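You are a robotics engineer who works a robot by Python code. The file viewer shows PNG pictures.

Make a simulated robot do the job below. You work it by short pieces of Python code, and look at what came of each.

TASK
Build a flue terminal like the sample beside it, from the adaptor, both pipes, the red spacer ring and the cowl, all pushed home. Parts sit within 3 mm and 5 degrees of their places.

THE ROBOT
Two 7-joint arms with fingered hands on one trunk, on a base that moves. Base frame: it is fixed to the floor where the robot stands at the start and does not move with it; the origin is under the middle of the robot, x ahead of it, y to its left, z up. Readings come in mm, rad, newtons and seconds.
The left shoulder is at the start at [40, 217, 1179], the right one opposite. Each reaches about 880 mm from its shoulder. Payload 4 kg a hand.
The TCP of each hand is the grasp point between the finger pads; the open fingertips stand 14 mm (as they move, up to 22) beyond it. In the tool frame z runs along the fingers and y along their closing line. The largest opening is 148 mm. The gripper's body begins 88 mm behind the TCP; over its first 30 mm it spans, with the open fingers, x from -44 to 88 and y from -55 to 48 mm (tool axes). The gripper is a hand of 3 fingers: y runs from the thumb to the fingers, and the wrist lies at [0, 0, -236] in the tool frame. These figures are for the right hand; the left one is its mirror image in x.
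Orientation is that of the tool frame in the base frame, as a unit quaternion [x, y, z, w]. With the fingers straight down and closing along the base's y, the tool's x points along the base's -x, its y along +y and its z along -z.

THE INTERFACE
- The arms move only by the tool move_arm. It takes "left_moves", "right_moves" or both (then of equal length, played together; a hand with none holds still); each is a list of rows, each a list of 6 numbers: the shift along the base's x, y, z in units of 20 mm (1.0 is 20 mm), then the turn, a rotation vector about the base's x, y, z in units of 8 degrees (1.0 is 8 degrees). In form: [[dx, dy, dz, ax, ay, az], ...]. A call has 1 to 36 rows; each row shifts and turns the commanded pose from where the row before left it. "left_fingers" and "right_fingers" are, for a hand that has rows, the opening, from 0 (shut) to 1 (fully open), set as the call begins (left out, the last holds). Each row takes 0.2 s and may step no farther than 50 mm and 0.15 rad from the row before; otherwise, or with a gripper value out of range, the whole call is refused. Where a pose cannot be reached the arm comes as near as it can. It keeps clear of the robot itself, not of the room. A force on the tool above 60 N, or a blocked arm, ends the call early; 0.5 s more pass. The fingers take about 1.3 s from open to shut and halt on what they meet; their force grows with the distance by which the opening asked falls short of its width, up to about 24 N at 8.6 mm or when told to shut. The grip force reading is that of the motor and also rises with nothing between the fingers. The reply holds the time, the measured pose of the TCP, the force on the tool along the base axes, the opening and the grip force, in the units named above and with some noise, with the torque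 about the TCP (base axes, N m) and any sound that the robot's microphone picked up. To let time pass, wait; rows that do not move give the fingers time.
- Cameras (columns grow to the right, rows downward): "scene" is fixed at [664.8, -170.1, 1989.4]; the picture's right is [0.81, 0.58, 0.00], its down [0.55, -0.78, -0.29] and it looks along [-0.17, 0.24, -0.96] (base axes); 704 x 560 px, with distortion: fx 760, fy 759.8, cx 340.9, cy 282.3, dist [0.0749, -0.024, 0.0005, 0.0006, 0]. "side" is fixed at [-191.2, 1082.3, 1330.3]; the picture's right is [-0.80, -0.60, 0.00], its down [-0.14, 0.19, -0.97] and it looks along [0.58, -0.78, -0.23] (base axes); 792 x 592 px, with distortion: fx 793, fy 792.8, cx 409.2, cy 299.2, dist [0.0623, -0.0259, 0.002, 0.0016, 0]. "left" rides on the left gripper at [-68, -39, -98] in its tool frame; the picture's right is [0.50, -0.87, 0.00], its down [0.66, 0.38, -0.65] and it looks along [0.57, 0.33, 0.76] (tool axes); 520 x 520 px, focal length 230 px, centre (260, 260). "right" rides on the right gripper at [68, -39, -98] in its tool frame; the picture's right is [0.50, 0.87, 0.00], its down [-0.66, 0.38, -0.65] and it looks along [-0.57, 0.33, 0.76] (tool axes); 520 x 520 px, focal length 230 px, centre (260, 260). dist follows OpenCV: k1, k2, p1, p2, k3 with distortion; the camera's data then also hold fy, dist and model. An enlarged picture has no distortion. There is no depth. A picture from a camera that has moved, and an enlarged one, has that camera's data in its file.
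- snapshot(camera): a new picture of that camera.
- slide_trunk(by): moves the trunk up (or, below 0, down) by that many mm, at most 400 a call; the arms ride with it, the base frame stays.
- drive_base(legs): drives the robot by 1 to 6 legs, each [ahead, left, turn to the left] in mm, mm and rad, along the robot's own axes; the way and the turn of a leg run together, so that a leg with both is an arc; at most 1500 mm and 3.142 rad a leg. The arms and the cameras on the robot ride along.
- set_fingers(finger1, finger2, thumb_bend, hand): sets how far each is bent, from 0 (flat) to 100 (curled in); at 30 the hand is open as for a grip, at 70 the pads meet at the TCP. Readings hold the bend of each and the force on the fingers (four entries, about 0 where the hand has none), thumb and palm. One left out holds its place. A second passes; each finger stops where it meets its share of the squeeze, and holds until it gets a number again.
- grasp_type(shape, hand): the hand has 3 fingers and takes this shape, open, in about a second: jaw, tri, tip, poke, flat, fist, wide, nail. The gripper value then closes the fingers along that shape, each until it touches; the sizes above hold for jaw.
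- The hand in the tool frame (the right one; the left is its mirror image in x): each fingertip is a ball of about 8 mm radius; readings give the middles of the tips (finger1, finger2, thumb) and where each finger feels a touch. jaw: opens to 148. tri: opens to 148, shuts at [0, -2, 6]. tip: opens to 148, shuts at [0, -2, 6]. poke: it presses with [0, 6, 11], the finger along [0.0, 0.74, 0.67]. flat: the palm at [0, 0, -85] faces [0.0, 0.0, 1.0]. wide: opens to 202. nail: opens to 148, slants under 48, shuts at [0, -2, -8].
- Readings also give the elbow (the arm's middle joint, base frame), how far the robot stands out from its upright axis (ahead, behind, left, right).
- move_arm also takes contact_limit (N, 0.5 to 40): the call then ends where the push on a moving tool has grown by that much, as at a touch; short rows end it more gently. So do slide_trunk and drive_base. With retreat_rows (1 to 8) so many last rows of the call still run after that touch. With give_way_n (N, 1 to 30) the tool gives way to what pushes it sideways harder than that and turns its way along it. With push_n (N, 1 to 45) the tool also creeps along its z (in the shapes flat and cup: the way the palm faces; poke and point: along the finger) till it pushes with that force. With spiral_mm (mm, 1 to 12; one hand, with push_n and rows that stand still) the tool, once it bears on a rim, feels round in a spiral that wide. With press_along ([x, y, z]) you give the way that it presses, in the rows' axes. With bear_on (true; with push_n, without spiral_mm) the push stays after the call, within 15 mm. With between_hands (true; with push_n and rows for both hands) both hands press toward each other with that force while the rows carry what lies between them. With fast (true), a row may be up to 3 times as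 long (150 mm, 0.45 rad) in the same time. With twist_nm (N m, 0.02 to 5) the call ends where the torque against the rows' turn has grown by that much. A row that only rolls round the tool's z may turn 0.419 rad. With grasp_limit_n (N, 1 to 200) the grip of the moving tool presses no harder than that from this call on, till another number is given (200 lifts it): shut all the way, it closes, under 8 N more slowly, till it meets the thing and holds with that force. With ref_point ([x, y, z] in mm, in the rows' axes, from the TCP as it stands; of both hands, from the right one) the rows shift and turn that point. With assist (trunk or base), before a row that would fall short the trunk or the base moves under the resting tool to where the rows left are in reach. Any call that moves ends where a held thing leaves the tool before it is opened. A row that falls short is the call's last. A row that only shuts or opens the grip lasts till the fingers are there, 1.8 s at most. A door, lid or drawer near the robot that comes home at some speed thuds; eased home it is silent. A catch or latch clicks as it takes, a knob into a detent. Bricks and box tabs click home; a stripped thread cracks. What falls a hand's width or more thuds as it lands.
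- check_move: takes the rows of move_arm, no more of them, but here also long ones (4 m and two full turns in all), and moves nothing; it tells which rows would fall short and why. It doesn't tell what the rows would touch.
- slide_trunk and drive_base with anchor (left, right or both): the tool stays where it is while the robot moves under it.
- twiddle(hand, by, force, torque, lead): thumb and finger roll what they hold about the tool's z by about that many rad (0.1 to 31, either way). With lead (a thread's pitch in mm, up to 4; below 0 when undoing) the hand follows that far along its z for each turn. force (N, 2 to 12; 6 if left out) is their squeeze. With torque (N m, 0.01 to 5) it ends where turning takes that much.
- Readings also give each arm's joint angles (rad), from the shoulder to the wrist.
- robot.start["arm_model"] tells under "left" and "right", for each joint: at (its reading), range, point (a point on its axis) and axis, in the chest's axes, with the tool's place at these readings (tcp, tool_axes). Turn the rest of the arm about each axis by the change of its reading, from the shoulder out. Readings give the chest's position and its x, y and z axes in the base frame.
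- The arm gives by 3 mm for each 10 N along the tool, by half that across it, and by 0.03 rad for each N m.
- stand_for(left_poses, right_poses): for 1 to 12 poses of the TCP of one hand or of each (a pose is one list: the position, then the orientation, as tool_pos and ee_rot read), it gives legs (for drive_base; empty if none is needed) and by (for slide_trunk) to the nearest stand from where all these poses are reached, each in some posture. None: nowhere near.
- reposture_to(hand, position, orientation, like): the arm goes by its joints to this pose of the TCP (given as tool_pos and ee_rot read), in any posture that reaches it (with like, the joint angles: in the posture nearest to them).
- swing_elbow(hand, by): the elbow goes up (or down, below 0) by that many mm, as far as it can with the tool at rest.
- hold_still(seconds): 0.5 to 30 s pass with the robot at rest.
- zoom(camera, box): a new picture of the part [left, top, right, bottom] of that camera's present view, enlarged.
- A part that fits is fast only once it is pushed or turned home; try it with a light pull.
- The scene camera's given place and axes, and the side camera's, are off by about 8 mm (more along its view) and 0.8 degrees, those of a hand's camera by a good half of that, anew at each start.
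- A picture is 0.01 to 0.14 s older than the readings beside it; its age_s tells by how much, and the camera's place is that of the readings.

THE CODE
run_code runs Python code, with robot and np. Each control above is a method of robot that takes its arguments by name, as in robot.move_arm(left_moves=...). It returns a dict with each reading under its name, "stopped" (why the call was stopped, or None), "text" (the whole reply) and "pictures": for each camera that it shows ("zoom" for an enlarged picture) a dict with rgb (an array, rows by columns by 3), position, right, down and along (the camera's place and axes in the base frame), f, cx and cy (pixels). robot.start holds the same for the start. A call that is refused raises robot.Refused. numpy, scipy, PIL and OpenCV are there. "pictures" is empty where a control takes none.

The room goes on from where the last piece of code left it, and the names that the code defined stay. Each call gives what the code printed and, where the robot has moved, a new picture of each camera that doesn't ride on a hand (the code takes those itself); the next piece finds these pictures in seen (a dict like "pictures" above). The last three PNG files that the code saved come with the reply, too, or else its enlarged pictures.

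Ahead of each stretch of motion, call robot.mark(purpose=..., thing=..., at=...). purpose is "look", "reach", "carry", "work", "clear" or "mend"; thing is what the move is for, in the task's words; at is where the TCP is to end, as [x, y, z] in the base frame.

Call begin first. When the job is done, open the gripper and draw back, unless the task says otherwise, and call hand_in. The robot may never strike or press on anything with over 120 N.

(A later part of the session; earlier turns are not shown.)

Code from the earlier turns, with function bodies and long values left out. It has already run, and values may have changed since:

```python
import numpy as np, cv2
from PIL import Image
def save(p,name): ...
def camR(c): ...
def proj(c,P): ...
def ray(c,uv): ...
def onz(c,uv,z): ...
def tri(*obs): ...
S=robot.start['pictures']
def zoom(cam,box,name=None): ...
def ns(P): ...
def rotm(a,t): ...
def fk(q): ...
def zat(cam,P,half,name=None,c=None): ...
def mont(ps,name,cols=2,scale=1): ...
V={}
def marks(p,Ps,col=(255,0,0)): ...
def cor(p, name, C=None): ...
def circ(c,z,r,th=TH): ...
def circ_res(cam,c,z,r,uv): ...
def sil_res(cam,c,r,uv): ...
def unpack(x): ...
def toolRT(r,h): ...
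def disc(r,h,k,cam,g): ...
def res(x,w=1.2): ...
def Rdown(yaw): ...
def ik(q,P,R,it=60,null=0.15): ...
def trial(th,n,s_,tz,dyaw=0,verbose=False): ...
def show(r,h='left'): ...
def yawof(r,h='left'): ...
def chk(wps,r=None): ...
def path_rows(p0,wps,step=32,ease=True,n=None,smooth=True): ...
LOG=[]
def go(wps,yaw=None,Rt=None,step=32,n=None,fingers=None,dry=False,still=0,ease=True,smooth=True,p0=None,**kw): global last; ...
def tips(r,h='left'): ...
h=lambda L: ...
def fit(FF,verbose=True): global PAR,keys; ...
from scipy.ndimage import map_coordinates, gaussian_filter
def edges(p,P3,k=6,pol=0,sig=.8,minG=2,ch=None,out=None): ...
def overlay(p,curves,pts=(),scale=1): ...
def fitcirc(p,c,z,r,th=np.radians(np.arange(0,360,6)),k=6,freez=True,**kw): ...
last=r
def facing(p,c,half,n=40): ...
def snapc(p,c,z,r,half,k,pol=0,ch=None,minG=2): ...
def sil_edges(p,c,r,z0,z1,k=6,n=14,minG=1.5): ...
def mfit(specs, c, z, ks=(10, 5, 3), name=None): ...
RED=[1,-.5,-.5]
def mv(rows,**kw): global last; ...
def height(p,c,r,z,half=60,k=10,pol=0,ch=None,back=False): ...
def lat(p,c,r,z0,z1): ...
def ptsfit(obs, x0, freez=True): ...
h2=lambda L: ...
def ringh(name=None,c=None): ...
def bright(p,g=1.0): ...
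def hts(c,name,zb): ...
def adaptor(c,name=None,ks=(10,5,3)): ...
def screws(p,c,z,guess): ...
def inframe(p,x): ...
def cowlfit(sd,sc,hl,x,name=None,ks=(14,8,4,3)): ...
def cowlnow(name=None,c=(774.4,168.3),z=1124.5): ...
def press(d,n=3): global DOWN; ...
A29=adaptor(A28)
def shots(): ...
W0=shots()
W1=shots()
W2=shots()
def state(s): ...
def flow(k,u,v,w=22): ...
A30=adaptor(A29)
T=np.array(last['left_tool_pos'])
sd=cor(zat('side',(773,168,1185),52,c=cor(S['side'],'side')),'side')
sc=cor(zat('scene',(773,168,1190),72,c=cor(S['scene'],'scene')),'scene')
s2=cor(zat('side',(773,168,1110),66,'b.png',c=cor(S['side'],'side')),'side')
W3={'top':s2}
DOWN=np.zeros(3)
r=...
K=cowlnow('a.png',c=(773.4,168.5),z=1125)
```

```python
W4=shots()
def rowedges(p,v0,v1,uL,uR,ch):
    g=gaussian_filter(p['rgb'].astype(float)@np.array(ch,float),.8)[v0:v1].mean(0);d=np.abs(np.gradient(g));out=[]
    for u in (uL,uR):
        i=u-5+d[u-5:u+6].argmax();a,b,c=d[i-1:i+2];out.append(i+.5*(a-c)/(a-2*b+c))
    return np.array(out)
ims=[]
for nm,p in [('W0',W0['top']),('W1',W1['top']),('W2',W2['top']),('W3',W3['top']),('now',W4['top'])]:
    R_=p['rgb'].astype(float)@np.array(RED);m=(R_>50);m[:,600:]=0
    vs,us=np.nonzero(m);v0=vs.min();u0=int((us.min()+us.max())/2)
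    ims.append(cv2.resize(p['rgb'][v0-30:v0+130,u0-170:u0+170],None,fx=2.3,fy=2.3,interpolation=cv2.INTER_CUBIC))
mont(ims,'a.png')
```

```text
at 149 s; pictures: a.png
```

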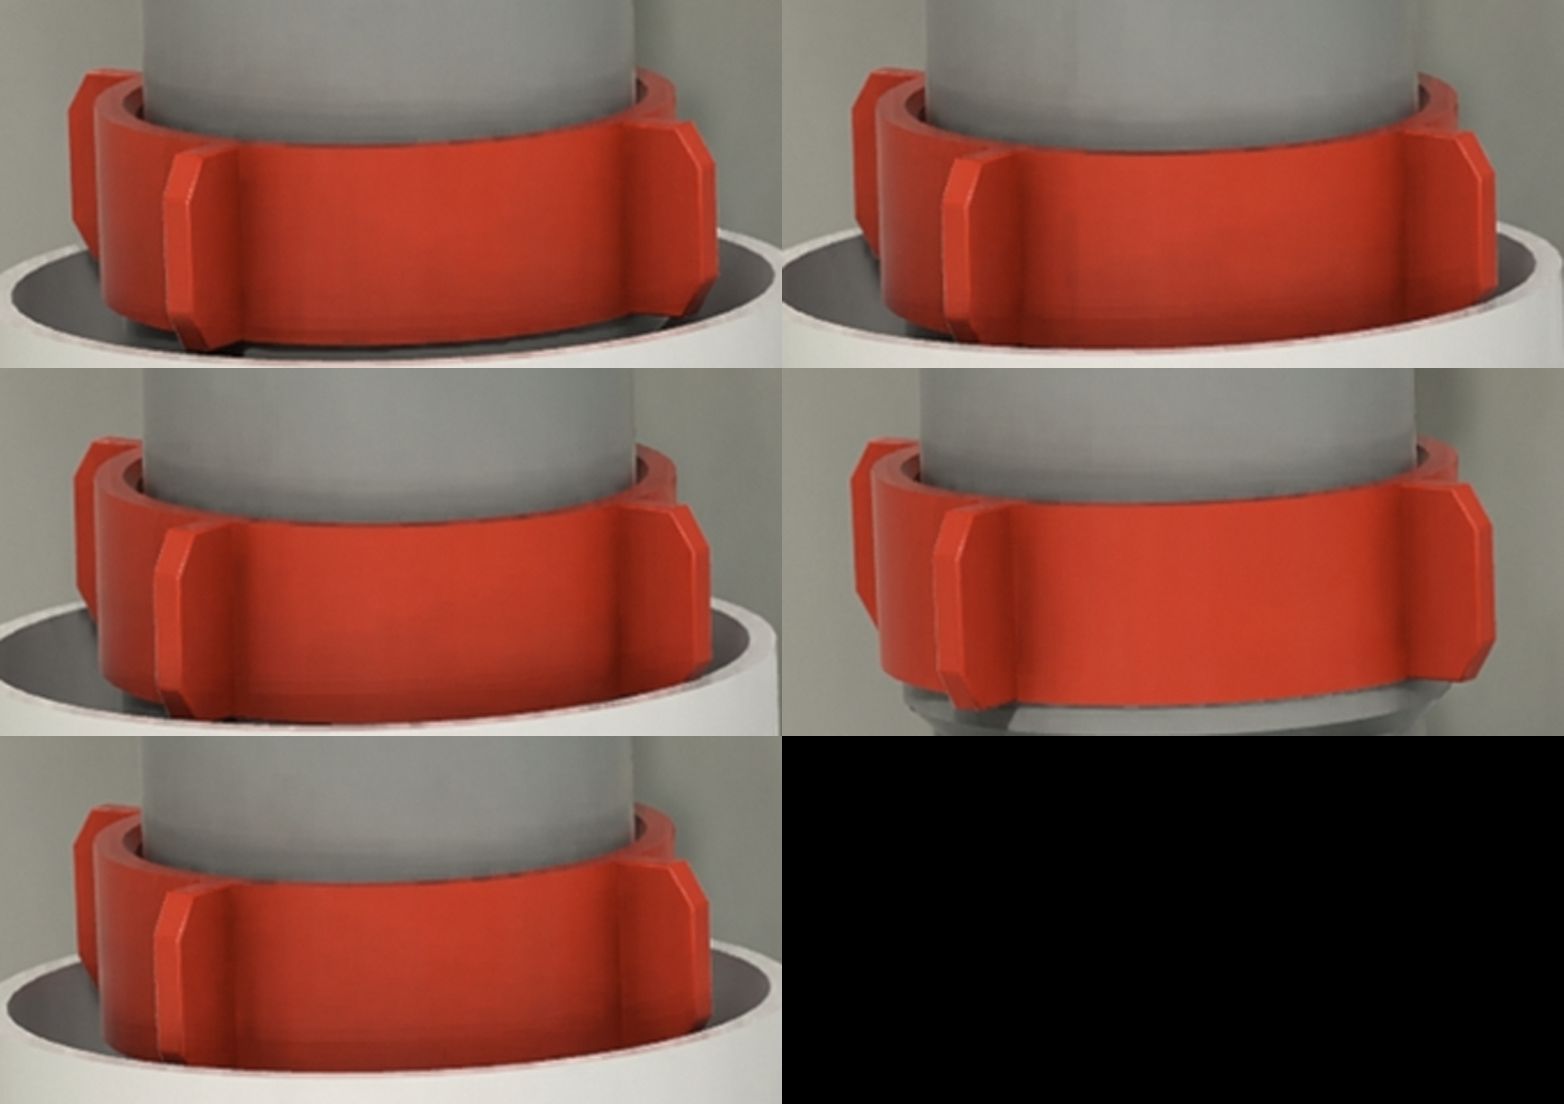

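```python
robot.mark(purpose='mend',thing='inner pipe',at=[773.4,167,1187.4])
mv([-DOWN*.17]*2)
d=-DOWN*.66+[0,0,-.8]
mv([[0,0,0]]+[d/3]*3+[[0,0,0]],left_fingers=0.83)
print(tips(last))
```

```text
stopped None t 149.8
{'tool_pos': [774.6, 169.1, 1179.2], 'ee_rot': [0.205, 0.979, -0.011, -0.002], 'ft_force': [-0.5, -2.6, 0.9], 'moment': [-0.56, 0.13, -0.01], 'finger_gap': 96.3, 'finger_force': 24.0, 'shape': 'jaw', 'bend': [43.0, 46.0, 44.0], 'finger forces': [20.8, 19.1, 0.1, 0.0, 25.2, 0.0], 'fingertips': [[-50.6, 28.9, 6.5], [46.7, 27.6, 6.0], [0.1, -59.7, 5.1]], 'touch': [[-48.3, 27.5, -1.9], [46.0, 25.4, -3.2], [-0.6, -56.0, -2.3]], 'joint angles': [1.766, 1.29, -1.538, 1.127, -2.396, 2.236, -2.107], 'elbow': [541.4, 319.9, 1356.2]}
chest [16.5, 68.9, 1329.0] [10.0, 72.3, -0.839] [-502.0, 4.0]
  > left joints allow a turn about the tool's z of: [0.873, -5.236]
stopped None t 152.8
{'tool_pos': [772.9, 167.7, 1185.8], 'ee_rot': [0.205, 0.979, -0.002, 0.002], 'ft_force': [-0.3, 0.3, 0.6], 'moment': [0.02, 0.01, 0.0], 'finger_gap': 122.3, 'finger_force': 0.1, 'shape': 'jaw', 'bend': [37.0, 37.0, 37.0], 'finger forces': [0.1, 0.0, 0.1, 0.1, 0.0, 0.1], 'fingertips': [[-60.1, 34.7, 6.2], [60.1, 35.4, 5.9], [0.2, -70.0, 6.6]], 'joint angles': [1.794, 1.285, -1.552, 1.14, -2.426, 2.262, -2.112], 'elbow': [542.5, 320.8, 1358.8]}
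chest [16.7, 69.1, 1329.1] [9.9, 72.3, -0.839] [-500.0, 5.0]
  > left joints allow a turn about the tool's z of: [0.873, -5.236]
[[ 841.89  175.34 1179.78]
 [ 732.07  224.21 1179.51]
 [ 744.65  103.63 1179.42]]
at 153 s; pictures: scene, side
```

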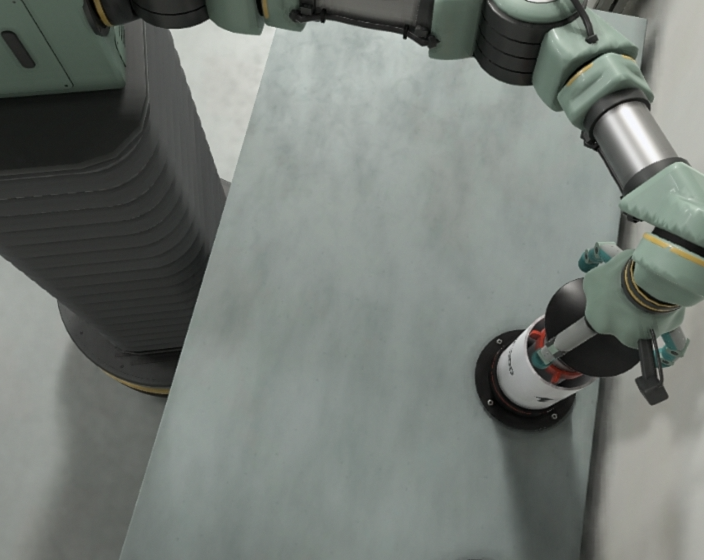

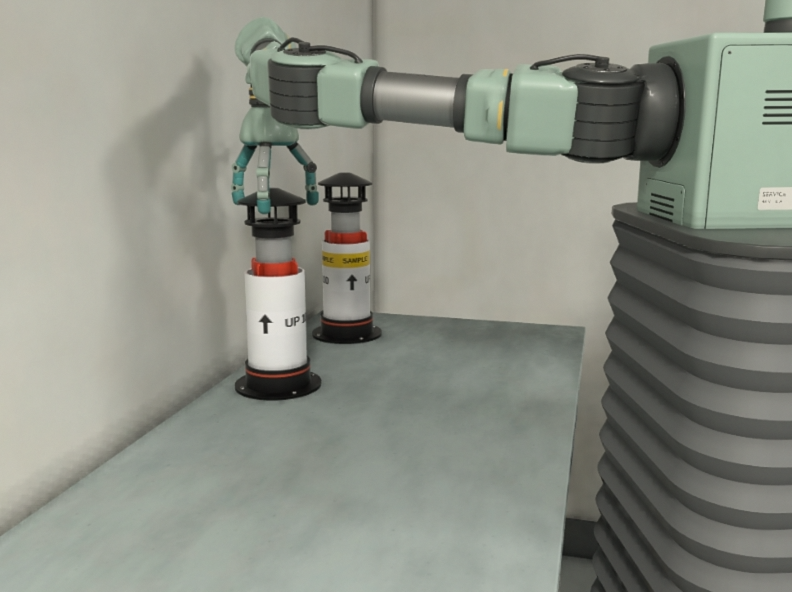

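```python
mv([[.3,0,1.4]]+[[0,0,0]]*4,left_fingers=0.0)
mv([[0,0,1]]*4+[[0,0,0]]*3)
```

```text
stopped None t 154.4
{'tool_pos': [774.0, 168.2, 1187.3], 'ee_rot': [0.205, 0.979, -0.002, 0.002], 'ft_force': [0.9, 0.5, -1.1], 'mean force': [0.05, -0.15, -0.17], 'moment': [-0.02, 0.0, 0.0], 'finger_gap': 102.9, 'finger_force': 24.3, 'shape': 'jaw', 'bend': [42.0, 42.0, 42.0], 'finger forces': [20.5, 20.3, 0.0, 0.0, 20.5, 0.0], 'fingertips': [[-51.9, 30.4, 6.6], [51.1, 29.2, 5.5], [-0.3, -61.3, 6.6]], 'touch': [[-47.7, 27.5, 5.7], [46.6, 26.4, 5.6], [-0.2, -56.7, 6.1]], 'joint angles': [1.798, 1.283, -1.553, 1.136, -2.429, 2.267, -2.117], 'elbow': [541.1, 319.6, 1362.3]}
chest [16.8, 69.2, 1329.1] [9.9, 72.4, -0.839] [-500.0, 5.0]
  > left joints allow a turn about the tool's z of: [0.873, -5.236]
stopped None t 155.9
{'tool_pos': [773.9, 168.2, 1189.5], 'ee_rot': [0.205, 0.979, -0.002, 0.002], 'ft_force': [-0.2, 0.3, -3.7], 'mean force': [0.05, -0.13, -2.48], 'moment': [0.02, 0.0, 0.01], 'finger_gap': 102.1, 'finger_force': 24.2, 'shape': 'jaw', 'bend': [42.0, 42.0, 43.0], 'finger forces': [20.8, 20.6, 0.0, 0.0, 21.0, 0.0], 'fingertips': [[-51.9, 30.4, 6.6], [51.1, 29.2, 5.5], [-0.3, -61.3, 6.6]], 'touch': [[-47.0, 26.9, 6.5], [46.8, 26.3, 5.7], [-0.9, -55.9, 3.5]], 'joint angles': [1.808, 1.279, -1.557, 1.131, -2.436, 2.278, -2.124], 'elbow': [541.4, 320.2, 1360.3]}
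chest [17.9, 70.0, 1329.6] [9.9, 72.3, -0.839] [-500.0, 5.0]
  > left joints allow a turn about the tool's z of: [0.873, -5.236]
at 156 s; pictures: scene, side
```

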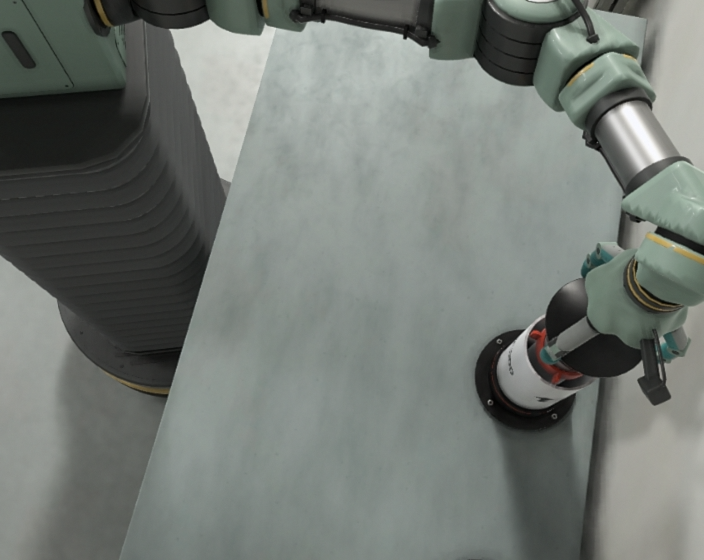

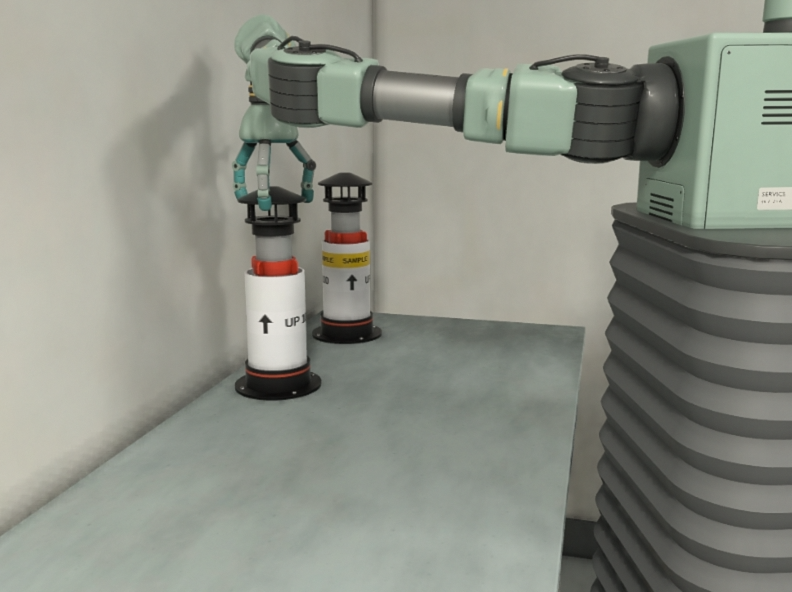

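```python
robot.mark(purpose='mend',thing='inner pipe',at=[773.6,167.5,1310])
mv([[0,0,z] for z in [4,8,12,14,16,16,16,15,11,6,2]]+[[0,0,0]]*2)
A31=adaptor(A30)
T=np.array(last['left_tool_pos'])
sd=cor(zat('side',(773,168,T[2]-42),52,c=cor(S['side'],'side')),'side')
s2=cor(zat('side',(773,168,1140),80,'b.png',c=cor(S['side'],'side')),'side')
print(lat(sd,A31[:2],30,T[2]-92,T[2]-68),lat(s2,A31[:2],30,1130,1165),lat(s2,A31[:2],30,1066,1088),lat(s2,A31[:2],50,1035,1055))
sc=cor(zat('scene',(773,168,1130),80,'c.png',c=cor(S['scene'],'scene')),'scene')
```

```text
stopped None t 158.6
{'tool_pos': [773.9, 167.5, 1311.2], 'ee_rot': [0.205, 0.979, -0.002, 0.002], 'ft_force': [0.3, -0.5, -2.7], 'mean force': [-0.43, 0.25, -3.0], 'moment': [0.0, 0.01, 0.01], 'finger_gap': 101.9, 'finger_force': 23.6, 'shape': 'jaw', 'bend': [42.0, 43.0, 43.0], 'finger forces': [22.0, 19.9, 0.0, 0.0, 21.5, 0.1], 'fingertips': [[-51.9, 30.4, 6.6], [51.1, 29.2, 5.5], [-0.3, -61.3, 6.6]], 'touch': [[-48.1, 27.3, 6.3], [47.7, 26.8, 5.8], [-1.1, -55.9, 3.5]], 'joint angles': [2.3, 1.098, -2.019, 0.88, -2.445, 2.498, -2.4], 'elbow': [534.6, 285.8, 1446.2]}
chest [17.8, 69.9, 1330.0] [9.9, 72.4, -0.839] [-500.0, 5.0]
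  > left joints allow a turn about the tool's z of: [0.698, -5.585]
[773.45 168.24 857.54] [(40, -0.23, 0.49), (40, 0.91, 0.91), (21, -0.03, 0.98)]
(array([-0.03, -0.12]), array([0.69, 0.73])) (array([ 0.16, -0.04]), array([0.69, 0.73])) (array([ 0.23, -0.01]), array([0.69, 0.73])) (array([0.49, 0.09]), array([0.69, 0.73]))
at 159 s; pictures: scene, side, b.png, c.png
```

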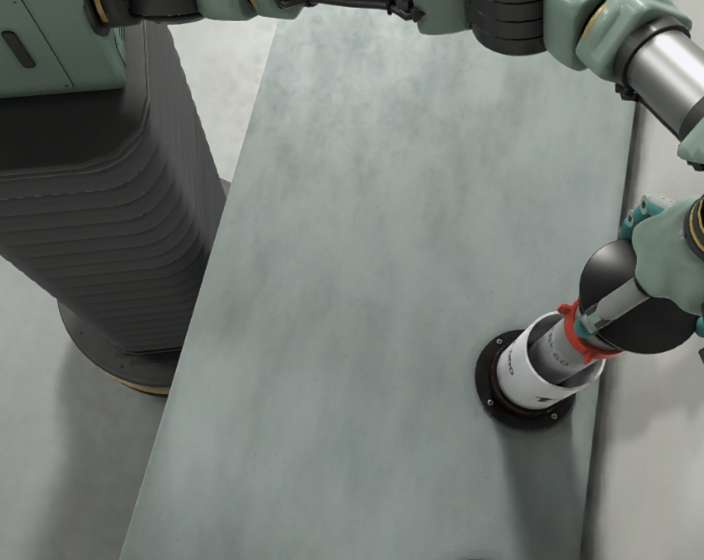

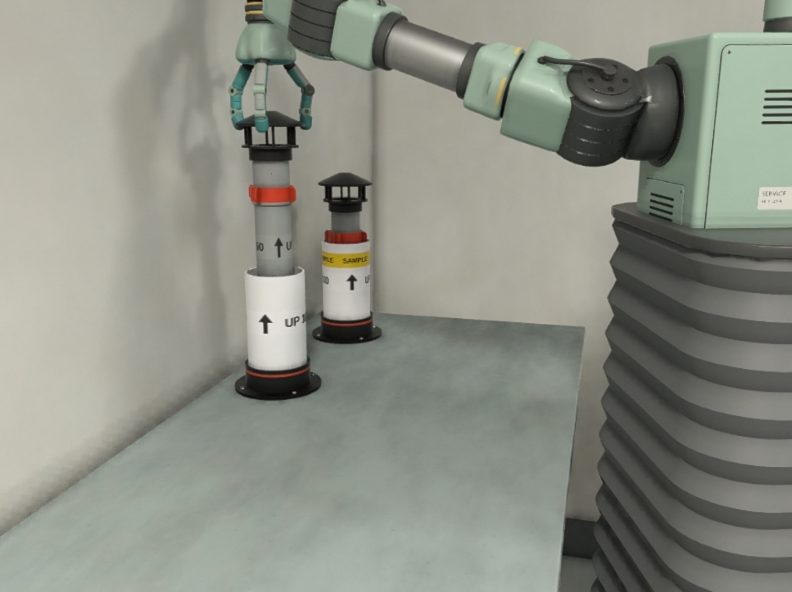

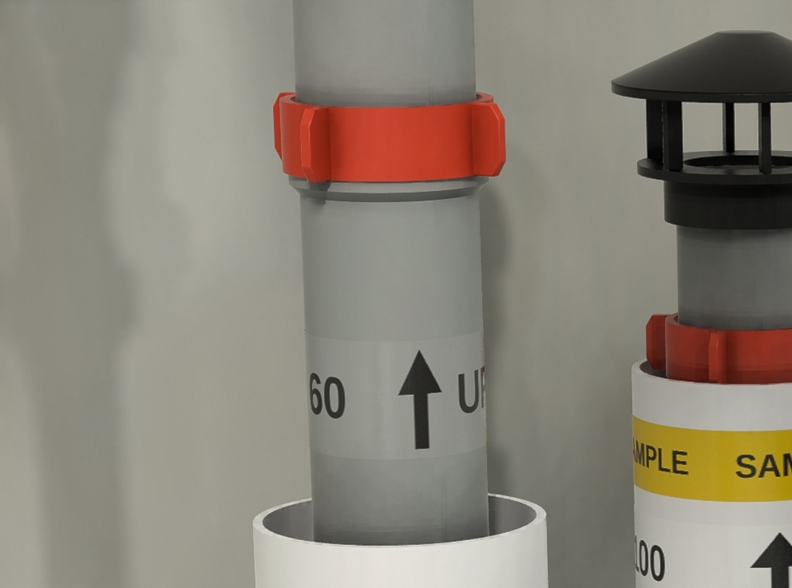

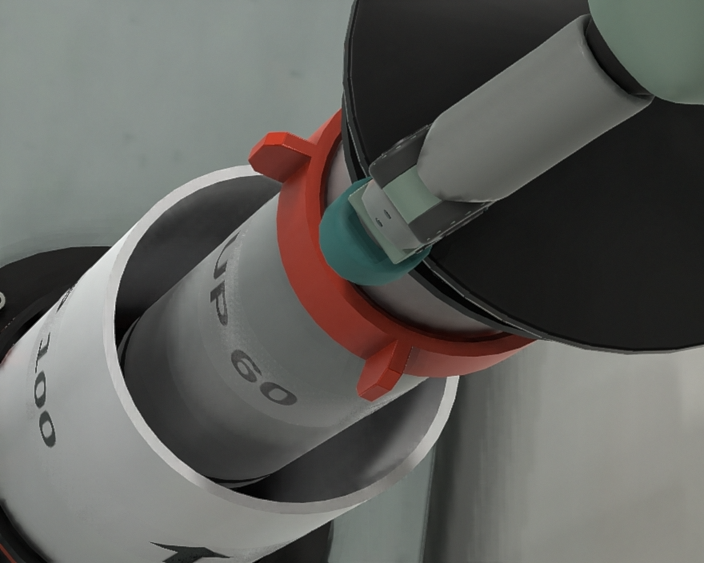

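```python
mv([[0,0,-z] for z in [4,9,14,16,16,12,7,2]])
print(last['left_tool_pos'])
dz=1187.6-last['left_tool_pos'][2]
w=np.array([3,3,3,4,4,4,4,4,4,4,3,2,1.5]);mv([[0,0,dz*a/w.sum()] for a in w]+[[0,0,0]]*2,contact_limit=6)
```

```text
stopped None t 160.6
{'tool_pos': [773.3, 168.0, 1232.3], 'ee_rot': [0.205, 0.979, -0.002, 0.002], 'ft_force': [-0.3, 1.0, -2.7], 'moment': [0.01, 0.02, 0.02], 'finger_gap': 101.9, 'finger_force': 23.9, 'shape': 'jaw', 'bend': [42.0, 43.0, 43.0], 'finger forces': [21.0, 20.6, 0.1, 0.0, 21.2, 0.0], 'fingertips': [[-51.9, 30.4, 6.6], [51.1, 29.2, 5.5], [-0.3, -61.3, 6.6]], 'touch': [[-48.8, 27.0, 5.6], [46.9, 26.8, 6.2], [-0.9, -56.6, 4.4]], 'joint angles': [2.1, 1.23, -1.873, 1.073, -2.349, 2.293, -2.157], 'elbow': [540.2, 314.9, 1399.2]}
chest [17.9, 70.1, 1330.0] [9.9, 72.4, -0.839] [-500.0, 5.0]
  > left joints allow a turn about the tool's z of: [0.873, -5.411]
[773.3, 168.0, 1232.3]
stopped None t 163.7
{'tool_pos': [773.4, 167.8, 1188.4], 'ee_rot': [0.205, 0.979, -0.002, 0.003], 'ft_force': [0.2, 0.6, 0.4], 'mean force': [0.35, -0.11, 0.26], 'moment': [0.02, -0.02, 0.01], 'finger_gap': 102.1, 'finger_force': 24.6, 'shape': 'jaw', 'bend': [42.0, 43.0, 43.0], 'finger forces': [21.4, 19.9, 0.1, 0.0, 21.8, 0.0], 'fingertips': [[-51.9, 30.4, 6.6], [51.1, 29.2, 5.5], [-0.3, -61.3, 6.6]], 'touch': [[-47.6, 27.2, 6.0], [47.4, 27.3, 6.0], [-0.4, -55.9, 4.3]], 'joint angles': [1.974, 1.276, -1.817, 1.14, -2.278, 2.161, -2.046], 'elbow': [541.3, 321.8, 1375.7]}
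chest [17.8, 68.6, 1328.1] [9.9, 72.3, -0.839] [-500.0, 5.0]
  > left joints allow a turn about the tool's z of: [1.047, -5.236]
at 164 s; pictures: scene, side
```

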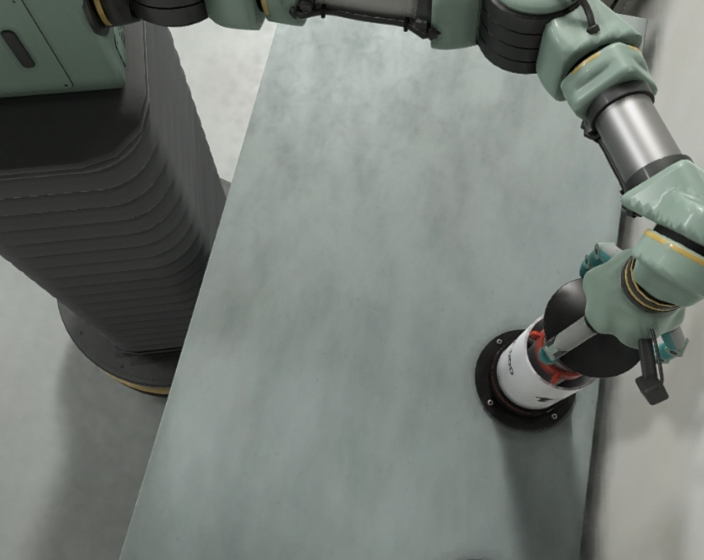

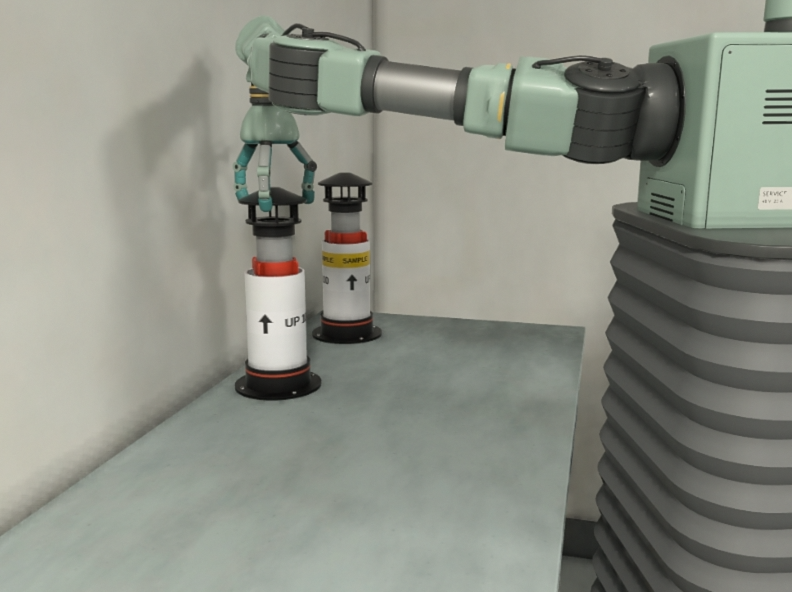

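```python
K=cowlnow(None,c=(773.4,168.5),z=1126)
robot.mark(purpose='work',thing='inner pipe',at=[773.3,167.6,1186.5])
DOWN=np.zeros(3)
r=press([1.2,2.1,-10.5],1)
K=cowlnow('a.png',c=(773.4,168.5),z=1125)
```

```text
[ 773.06  167.72 1126.16   -0.18   -0.31] [(26, 0.48, 0.48), (28, 0.0, 0.01), (22, -1.18, 1.18), (35, 0.01, 0.51), (32, -0.07, 0.68)]
cowl bottom over bench 268.555904296658
stopped None t 164.7
{'tool_pos': [773.1, 167.9, 1186.4], 'ee_rot': [0.204, 0.979, -0.004, 0.006], 'ft_force': [0.7, 1.2, 17.7], 'mean force': [0.85, 0.72, 16.27], 'moment': [-0.12, 0.0, 0.04], 'finger_gap': 101.1, 'finger_force': 24.3, 'shape': 'jaw', 'bend': [42.0, 43.0, 43.0], 'finger forces': [22.5, 19.8, 0.0, 0.0, 22.2, 0.0], 'fingertips': [[-51.9, 30.4, 6.6], [51.1, 29.2, 5.5], [-0.3, -61.3, 6.6]], 'touch': [[-49.1, 27.4, 5.6], [47.2, 27.4, 5.0], [-1.0, -56.3, 3.2]], 'joint angles': [1.958, 1.279, -1.806, 1.134, -2.264, 2.138, -2.039], 'elbow': [541.5, 319.6, 1376.9]}
chest [14.3, 68.4, 1329.4] [9.9, 72.4, -0.839] [-500.0, 5.0]
  > left joints allow a turn about the tool's z of: [1.047, -5.236]
[ 773.49  167.64 1124.91   -0.19   -0.25] [(28, 0.52, 0.52), (28, 0.0, 0.01), (22, -1.14, 1.14), (29, 0.01, 0.23), (34, -0.13, 0.76)]
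cowl bottom over bench 267.3136115081762
at 165 s; pictures: scene, side, a.png
```

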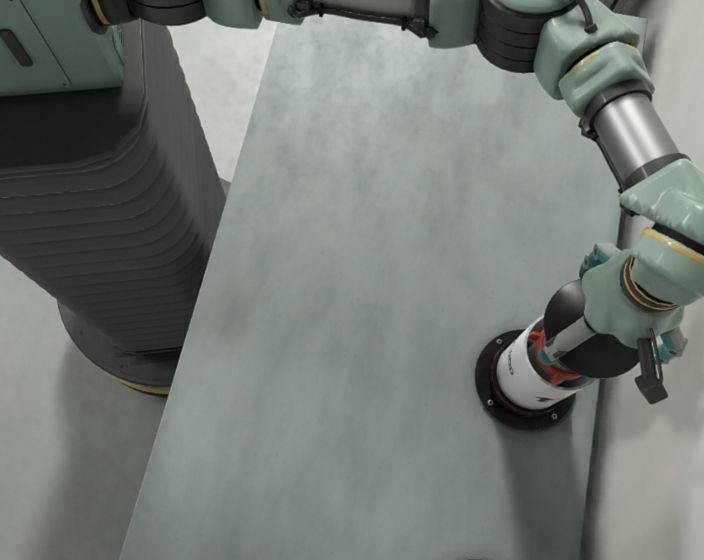

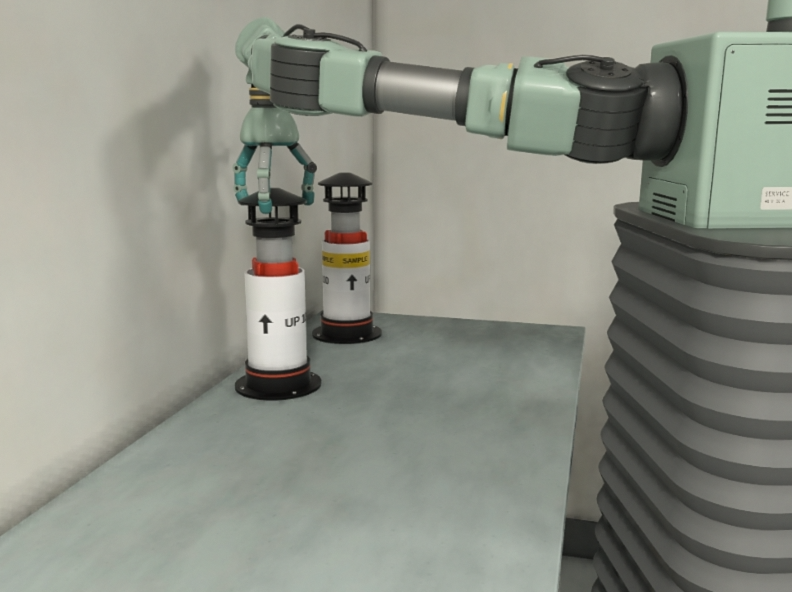

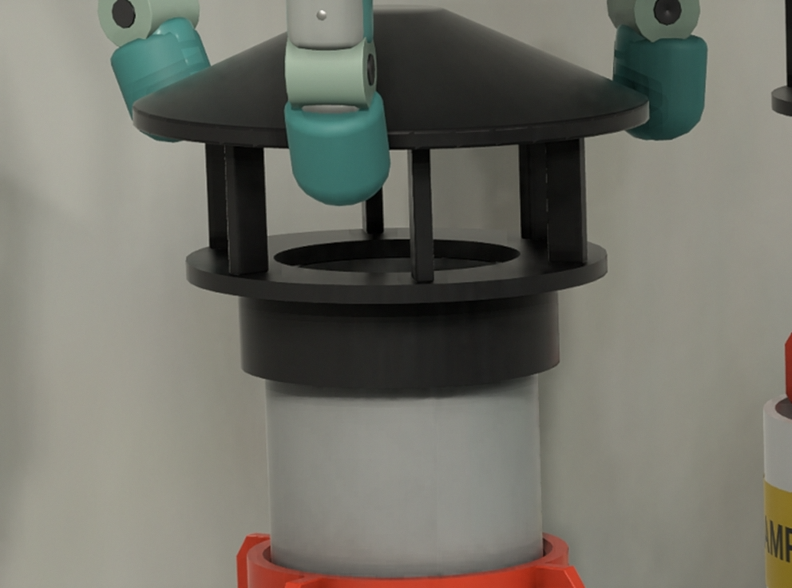

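```python
mv([-DOWN/4]*4+[[0,0,1.3]]*3+[[0,0,0]]*3)
p=cor(zat('side',(773,168,1110),66,'b.png',c=cor(S['side'],'side')),'side')
# spin of the inner pipe's label at the first fitting and now, from saved scene pictures
def unwrap(p,c,r,z0,z1,a0,a1):
    a=np.radians(np.arange(a0,a1,.25));z=np.arange(z1,z0,-.25)
    P=np.stack([np.tile(c[0]+r*np.cos(a),(len(z),1)),np.tile(c[1]+r*np.sin(a),(len(z),1)),np.tile(z[:,None],(1,len(a)))],-1).reshape(-1,3)
    uv=proj(p,P).astype(np.float32).reshape(len(z),len(a),2)
    im=cv2.remap(p['rgb'],uv[...,0],uv[...,1],cv2.INTER_LINEAR)
    for t in range(a0,a1,10): cv2.line(im,((t-a0)*4,0),((t-a0)*4,8),(255,0,0),1);cv2.putText(im,str(t),((t-a0)*4,20),0,.33,(255,255,0))
    return im
mont([unwrap(cor(V['b11','scene'],'scene'),(774.6,168.7),30,1075.8+90,1075.8+150,180,330),unwrap(sc,(773.5,168.3),30,988.7+90,988.7+150,180,330)],'a.png',1,1.6)
```

```text
stopped None t 166.8
{'tool_pos': [774.1, 167.6, 1189.4], 'ee_rot': [0.205, 0.979, -0.001, 0.001], 'ft_force': [-0.3, -0.6, -2.3], 'mean force': [0.28, -0.15, -2.56], 'moment': [-0.02, 0.0, 0.0], 'finger_gap': 101.2, 'finger_force': 24.2, 'shape': 'jaw', 'bend': [42.0, 43.0, 43.0], 'finger forces': [21.2, 21.0, 0.0, 0.0, 22.1, 0.0], 'fingertips': [[-51.9, 30.4, 6.6], [51.1, 29.2, 5.5], [-0.3, -61.3, 6.6]], 'touch': [[-48.5, 27.5, 5.7], [47.1, 25.9, 6.1], [-0.8, -57.6, 3.9]], 'joint angles': [1.981, 1.272, -1.819, 1.131, -2.281, 2.169, -2.056], 'elbow': [538.6, 321.4, 1379.0]}
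chest [18.3, 68.0, 1328.5] [9.9, 72.3, -0.839] [-500.0, 5.0]
  > left joints allow a turn about the tool's z of: [1.047, -5.236]
at 167 s; pictures: scene, side, b.png, a.png
```

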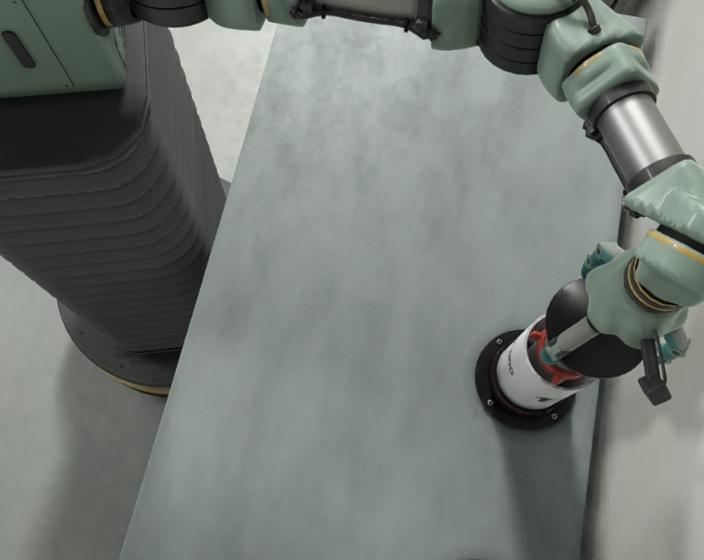

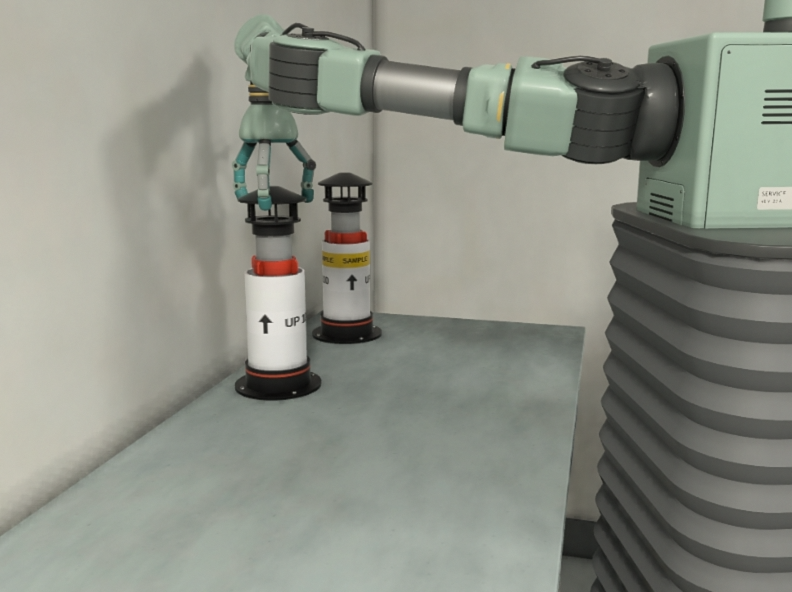

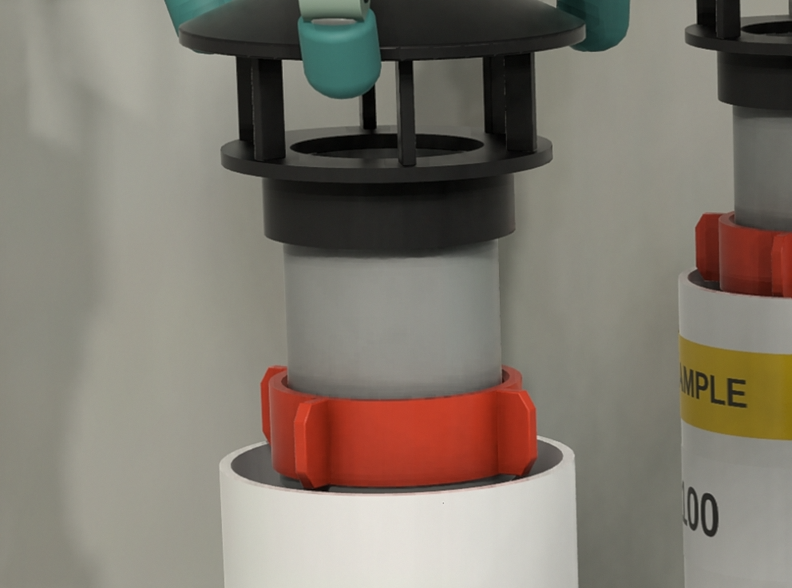

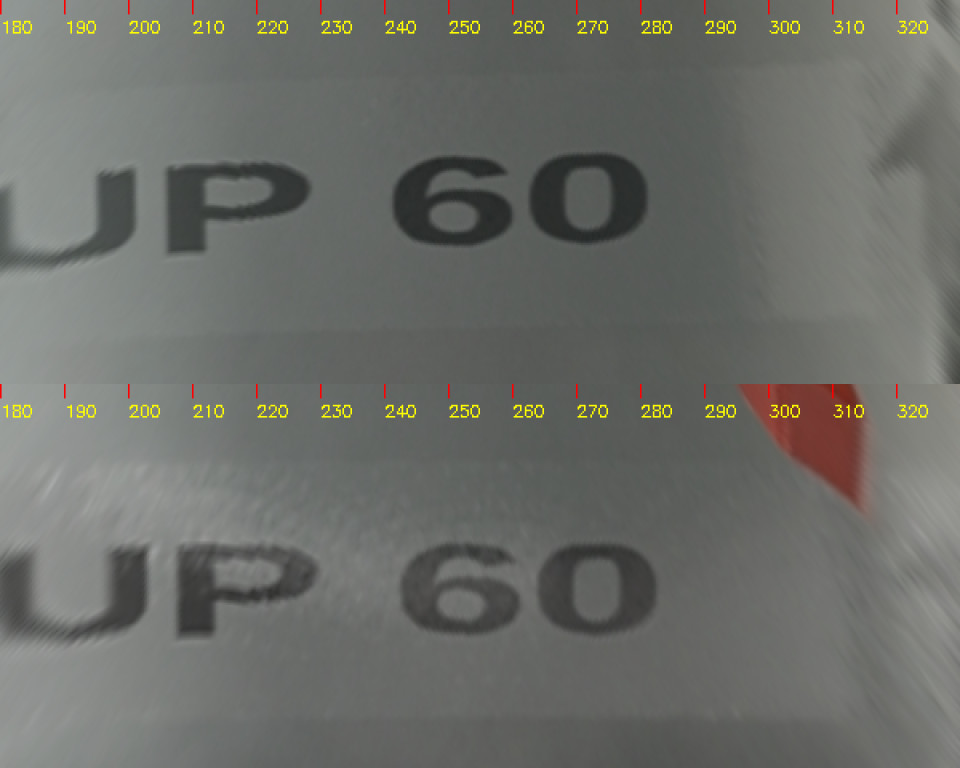

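```python
import inspect
a=robot.snapshot(camera='side')['pictures']['side'];b=robot.snapshot(camera='scene')['pictures']['scene']
Image.fromarray(a['rgb']).save('side.png');Image.fromarray(b['rgb']).save('scene.png')
z=zat('side',(820,30,1040),150,'z.png',c=cor(S['side'],'side'))
```

```text
at 167 s; pictures: side.png, scene.png, z.png
```

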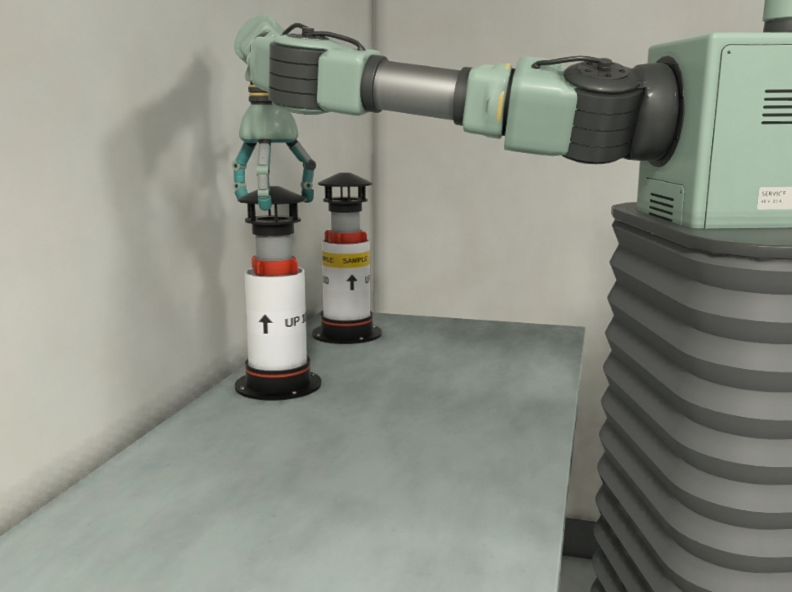

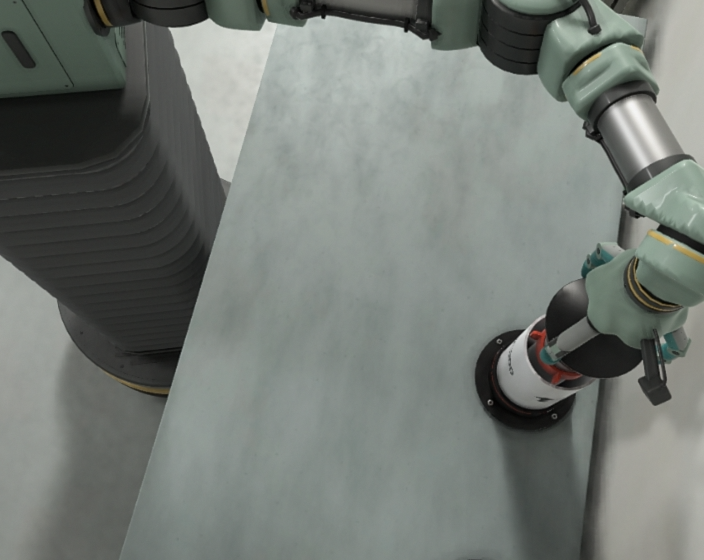

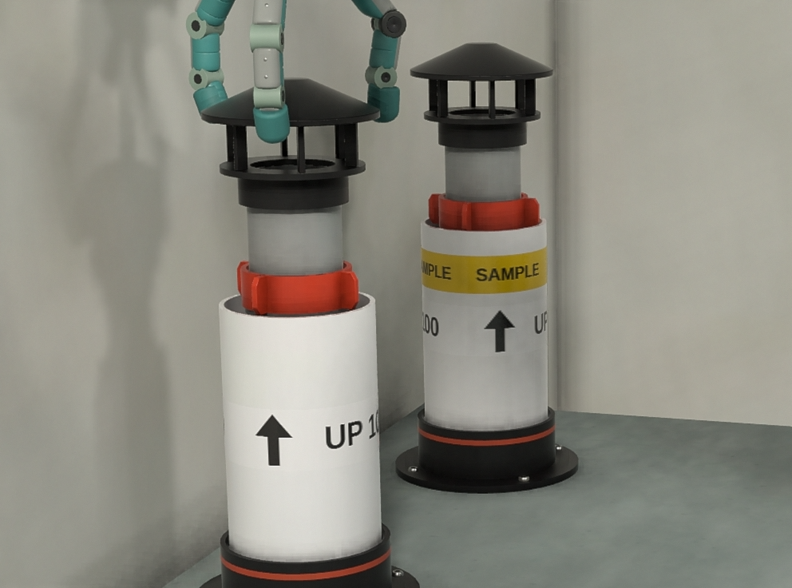

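```python
np.set_printoptions(precision=1,suppress=True,linewidth=200)
for i,r in enumerate(LOG):
    ex=[l for l in r['text'].split('\n') if not l.startswith(('left_','right_','time','chest','robot x','trunk travel','stands out','left joints','right joints'))]
    print(i,r['time'],r['left_tool_pos'],'F',r.get('left_mean force',r['left_ft_force']),'M',r['left_moment'],'gap',r['left_finger_gap'],'|',' / '.join(ex)[:260])
```

```text
0 8.7 [663.7, -33.4, 1095.5] F [-0.8, -0.3, 0.8] M [-0.02, 0.0, 0.01] gap 147.6 | 
1 10.5 [689.1, 15.5, 1043.9] F [0.7, -0.4, -0.3] M [0.04, -0.02, 0.0] gap 134.2 | 
2 17.5 [772.6, 168.2, 1095.7] F [0.25, 0.29, -2.66] M [-0.02, -0.01, -0.01] gap 92.0 | 
3 20.7 [771.0, 166.3, 1053.1] F [0.1, 0.9, -1.4] M [0.08, -0.03, 0.02] gap 92.0 | 
4 22.2 [770.8, 166.9, 1048.9] F [1.56, 3.75, 13.55] M [0.11, 0.15, -0.08] gap 90.5 | heard: snap
5 23.7 [770.9, 166.8, 1049.2] F [0.55, 4.97, 14.47] M [0.08, 0.08, -0.06] gap 90.5 | 
6 25.4 [772.2, 165.6, 1052.3] F [-0.16, 0.32, -5.96] M [-0.01, 0.04, 0.0] gap 91.1 | 
7 26.2 [771.9, 165.6, 1049.3] F [0.6, 2.0, 0.3] M [-0.01, 0.05, -0.02] gap 91.0 | 
8 30.0 [769.1, 164.3, 1095.4] F [0.2, -0.2, 0.6] M [0.02, 0.0, 0.01] gap 132.6 | 
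9 33.8 [468.0, -4.2, 1167.4] F [0.0, 0.4, -0.7] M [-0.01, -0.03, 0.0] gap 102.4 | 
10 35.5 [470.4, -5.5, 1122.7] F [0.0, 0.3, 0.0] M [0.02, -0.01, -0.03] gap 81.6 | 
11 37.1 [470.6, -5.5, 1122.4] F [0.19, -0.14, 0.08] M [0.01, 0.02, -0.01] gap 54.5 | 
12 43.4 [773.7, 166.3, 1339.8] F [0.03, 0.1, -1.67] M [-0.03, 0.03, 0.01] gap 54.5 | 
13 46.1 [772.2, 163.9, 1174.6] F [0.8, -0.2, -0.4] M [0.04, -0.02, 0.01] gap 54.5 | 
14 49.4 [773.3, 165.4, 1130.4] F [0.0, -1.0, 1.7] M [0.0, -0.03, -0.02] gap 54.5 | 
15 50.7 [773.9, 163.4, 1127.2] F [2.64, 0.73, 15.1] M [0.11, -0.01, 0.09] gap 55.0 | heard: snap
16 52.4 [772.1, 165.2, 1128.7] F [-0.27, -1.91, -0.81] M [-0.01, 0.04, -0.02] gap 54.9 | 
17 53.5 [772.6, 166.6, 1129.1] F [-0.05, -0.53, -5.05] M [-0.02, -0.04, 0.0] gap 54.9 | 
18 57.2 [768.9, 165.1, 1175.3] F [-0.2, 0.5, -0.1] M [0.02, -0.01, -0.02] gap 98.9 | 
19 60.7 [532.6, 194.0, 912.3] F [0.4, 0.1, 0.4] M [-0.02, 0.0, -0.02] gap 98.9 | 
20 63.0 [538.1, 190.2, 877.2] F [1.1, 0.2, -0.4] M [-0.01, -0.01, 0.01] gap 98.9 | 
21 65.2 [538.2, 190.2, 877.0] F [0.06, -0.05, 0.0] M [0.0, 0.0, 0.02] gap 64.7 | 
22 70.0 [774.5, 167.4, 1174.2] F [0.1, 0.3, -0.2] M [-0.01, -0.01, -0.01] gap 64.6 | 
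23 74.8 [772.1, 165.8, 1077.6] F [0.0, 0.7, 0.1] M [0.03, 0.0, 0.03] gap 64.5 | 
24 76.1 [771.3, 165.6, 1074.6] F [1.02, 2.32, 16.35] M [0.09, 0.0, 0.04] gap 64.9 | 
25 77.5 [770.8, 165.7, 1073.7] F [1.14, 5.1, 31.66] M [0.06, -0.04, 0.02] gap 65.5 | 
26 79.6 [771.1, 166.7, 1077.9] F [-0.15, 0.86, -0.14] M [-0.02, 0.0, 0.0] gap 65.5 | 
27 80.7 [771.4, 166.8, 1094.8] F [-0.3, -0.2, 0.1] M [-0.02, 0.02, 0.0] gap 65.5 | 
28 82.1 [772.6, 166.5, 1077.7] F [-0.2, 1.2, -0.1] M [-0.03, 0.06, -0.01] gap 65.4 | 
29 84.1 [771.1, 165.5, 1072.6] F [1.26, 3.85, 27.36] M [0.15, -0.09, -0.03] gap 65.5 | 
30 85.7 [772.1, 165.1, 1073.2] F [-0.2, 2.1, 3.7] M [-0.02, -0.07, 0.01] gap 65.5 | heard: pop
31 89.7 [771.7, 169.6, 1175.7] F [-0.2, 0.3, 0.6] M [0.02, -0.04, 0.0] gap 137.0 | heard: snap
32 91.7 [761.8, 185.5, 1071.9] F [-0.9, -0.2, 0.8] M [-0.02, 0.03, 0.01] gap 123.0 | 
33 92.7 [762.3, 187.2, 1065.6] F [-0.1, -1.0, -0.5] M [0.0, 0.0, 0.02] gap 123.0 | 
34 93.6 [763.5, 187.0, 1062.5] F [-0.5, 0.7, 0.1] M [-0.01, 0.01, 0.01] gap 104.2 | 
35 95.3 [764.3, 186.6, 1064.6] F [-0.18, 0.01, -8.04] M [0.0, -0.01, 0.01] gap 92.5 | 
36 97.6 [775.1, 166.1, 1063.9] F [-0.52, 0.04, -7.11] M [0.05, 0.02, -0.02] gap 92.5 | 
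37 98.2 [775.0, 166.3, 1063.7] F [-0.7, -2.2, -2.9] M [0.04, -0.03, 0.01] gap 92.4 | 
38 101.9 [773.3, 170.2, 1174.9] F [-0.1, 0.2, -0.3] M [-0.01, -0.01, 0.0] gap 138.0 | 
39 105.4 [669.7, 418.7, 959.3] F [-0.8, 0.4, -0.3] M [-0.02, -0.01, -0.02] gap 138.0 | 
40 107.1 [672.8, 415.9, 918.8] F [0.5, -0.6, 0.2] M [0.05, 0.01, 0.02] gap 131.7 | 
41 109.2 [672.7, 416.1, 918.5] F [-0.26, -0.15, -0.09] M [-0.02, 0.0, 0.0] gap 102.2 | 
42 113.6 [774.5, 166.1, 1214.2] F [0.39, -0.37, -1.15] M [0.01, 0.01, 0.0] gap 100.9 | 
43 116.3 [775.9, 167.8, 1184.7] F [0.8, -0.2, 1.3] M [-0.03, 0.03, -0.01] gap 100.1 | 
44 118.1 [776.0, 166.7, 1170.7] F [-0.09, -0.89, 8.95] M [-0.67, 0.28, -0.02] gap 86.0 | heard: snap, pop
45 119.8 [775.7, 168.0, 1168.2] F [-0.13, -0.65, 0.01] M [0.0, 0.0, -0.02] gap 130.2 | 
46 121.3 [774.7, 167.5, 1190.1] F [0.0, -0.1, 1.2] M [0.0, -0.03, -0.04] gap 121.2 | 
47 122.8 [774.8, 168.2, 1187.4] F [-0.07, -0.2, 0.28] M [-0.03, 0.06, 0.03] gap 103.8 | 
48 124.3 [775.8, 167.8, 1191.8] F [-0.2, -0.06, -2.92] M [-0.08, 0.04, 0.02] gap 102.2 | 
49 125.5 [775.0, 167.5, 1205.0] F [-0.5, 0.2, -3.9] M [-0.01, 0.03, 0.01] gap 102.2 | 
50 127.4 [774.5, 166.2, 1188.8] F [0.16, -0.17, 0.66] M [-0.05, 0.0, -0.01] gap 102.1 | 
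51 128.5 [773.7, 168.2, 1187.4] F [0.1, 0.53, 7.9] M [-0.03, 0.08, -0.02] gap 102.3 | 
52 129.4 [773.2, 168.4, 1187.2] F [0.9, 0.16, 11.34] M [-0.02, 0.03, 0.01] gap 102.2 | 
53 130.3 [773.3, 167.9, 1187.0] F [0.52, 1.0, 15.49] M [0.0, 0.11, 0.05] gap 102.1 | 
54 131.2 [772.6, 167.8, 1187.5] F [0.89, 1.82, 18.89] M [0.02, 0.07, 0.01] gap 101.8 | 
55 132.1 [772.9, 168.2, 1187.3] F [1.07, 1.47, 21.7] M [0.02, 0.11, 0.01] gap 102.0 | 
56 133.0 [773.5, 166.9, 1185.7] F [1.21, 1.52, 24.92] M [-0.06, 0.05, 0.03] gap 101.9 | 
57 135.5 [774.0, 166.7, 1190.8] F [-0.23, -0.15, -2.8] M [-0.03, -0.02, -0.01] gap 101.7 | 
58 137.1 [769.2, 167.3, 1189.5] F [0.84, 0.11, -1.7] M [0.09, -0.33, 0.02] gap 101.7 | 
59 138.4 [767.6, 166.3, 1189.4] F [2.04, 0.48, -0.24] M [0.12, -0.34, 0.0] gap 101.7 | 
60 140.7 [772.9, 167.4, 1227.6] F [-0.32, 0.54, -2.47] M [-0.01, 0.01, 0.02] gap 101.7 | 
61 144.4 [773.6, 167.0, 1188.5] F [-0.29, 0.29, 1.07] M [-0.02, -0.03, -0.01] gap 101.6 | 
62 145.6 [772.9, 167.1, 1186.7] F [-0.15, 0.32, 11.06] M [0.05, 0.04, 0.0] gap 101.6 | 
63 146.5 [772.5, 167.1, 1186.4] F [1.11, 0.3, 17.18] M [0.02, 0.04, 0.0] gap 101.6 | 
64 147.4 [771.4, 167.4, 1186.2] F [2.48, 0.79, 21.33] M [0.03, 0.03, 0.01] gap 101.1 | 
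65 148.8 [773.2, 167.2, 1178.2] F [-0.25, 0.06, 16.89] M [-0.5, 0.05, -0.07] gap 97.0 | 
66 149.8 [774.6, 169.1, 1179.2] F [-0.5, -2.6, 0.9] M [-0.56, 0.13, -0.01] gap 96.3 | 
67 152.8 [772.9, 167.7, 1185.8] F [-0.3, 0.3, 0.6] M [0.02, 0.01, 0.0] gap 122.3 | 
68 154.4 [774.0, 168.2, 1187.3] F [0.05, -0.15, -0.17] M [-0.02, 0.0, 0.0] gap 102.9 | 
69 155.9 [773.9, 168.2, 1189.5] F [0.05, -0.13, -2.48] M [0.02, 0.0, 0.01] gap 102.1 | 
70 158.6 [773.9, 167.5, 1311.2] F [-0.43, 0.25, -3.0] M [0.0, 0.01, 0.01] gap 101.9 | 
71 160.6 [773.3, 168.0, 1232.3] F [-0.3, 1.0, -2.7] M [0.01, 0.02, 0.02] gap 101.9 | 
72 163.7 [773.4, 167.8, 1188.4] F [0.35, -0.11, 0.26] M [0.02, -0.02, 0.01] gap 102.1 | 
73 164.7 [773.1, 167.9, 1186.4] F [0.85, 0.72, 16.27] M [-0.12, 0.0, 0.04] gap 101.1 | 
74 166.8 [774.1, 167.6, 1189.4] F [0.28, -0.15, -2.56] M [-0.02, 0.0, 0.0] gap 101.2 |
at 167 s; pictures: none, as the robot has not moved
```

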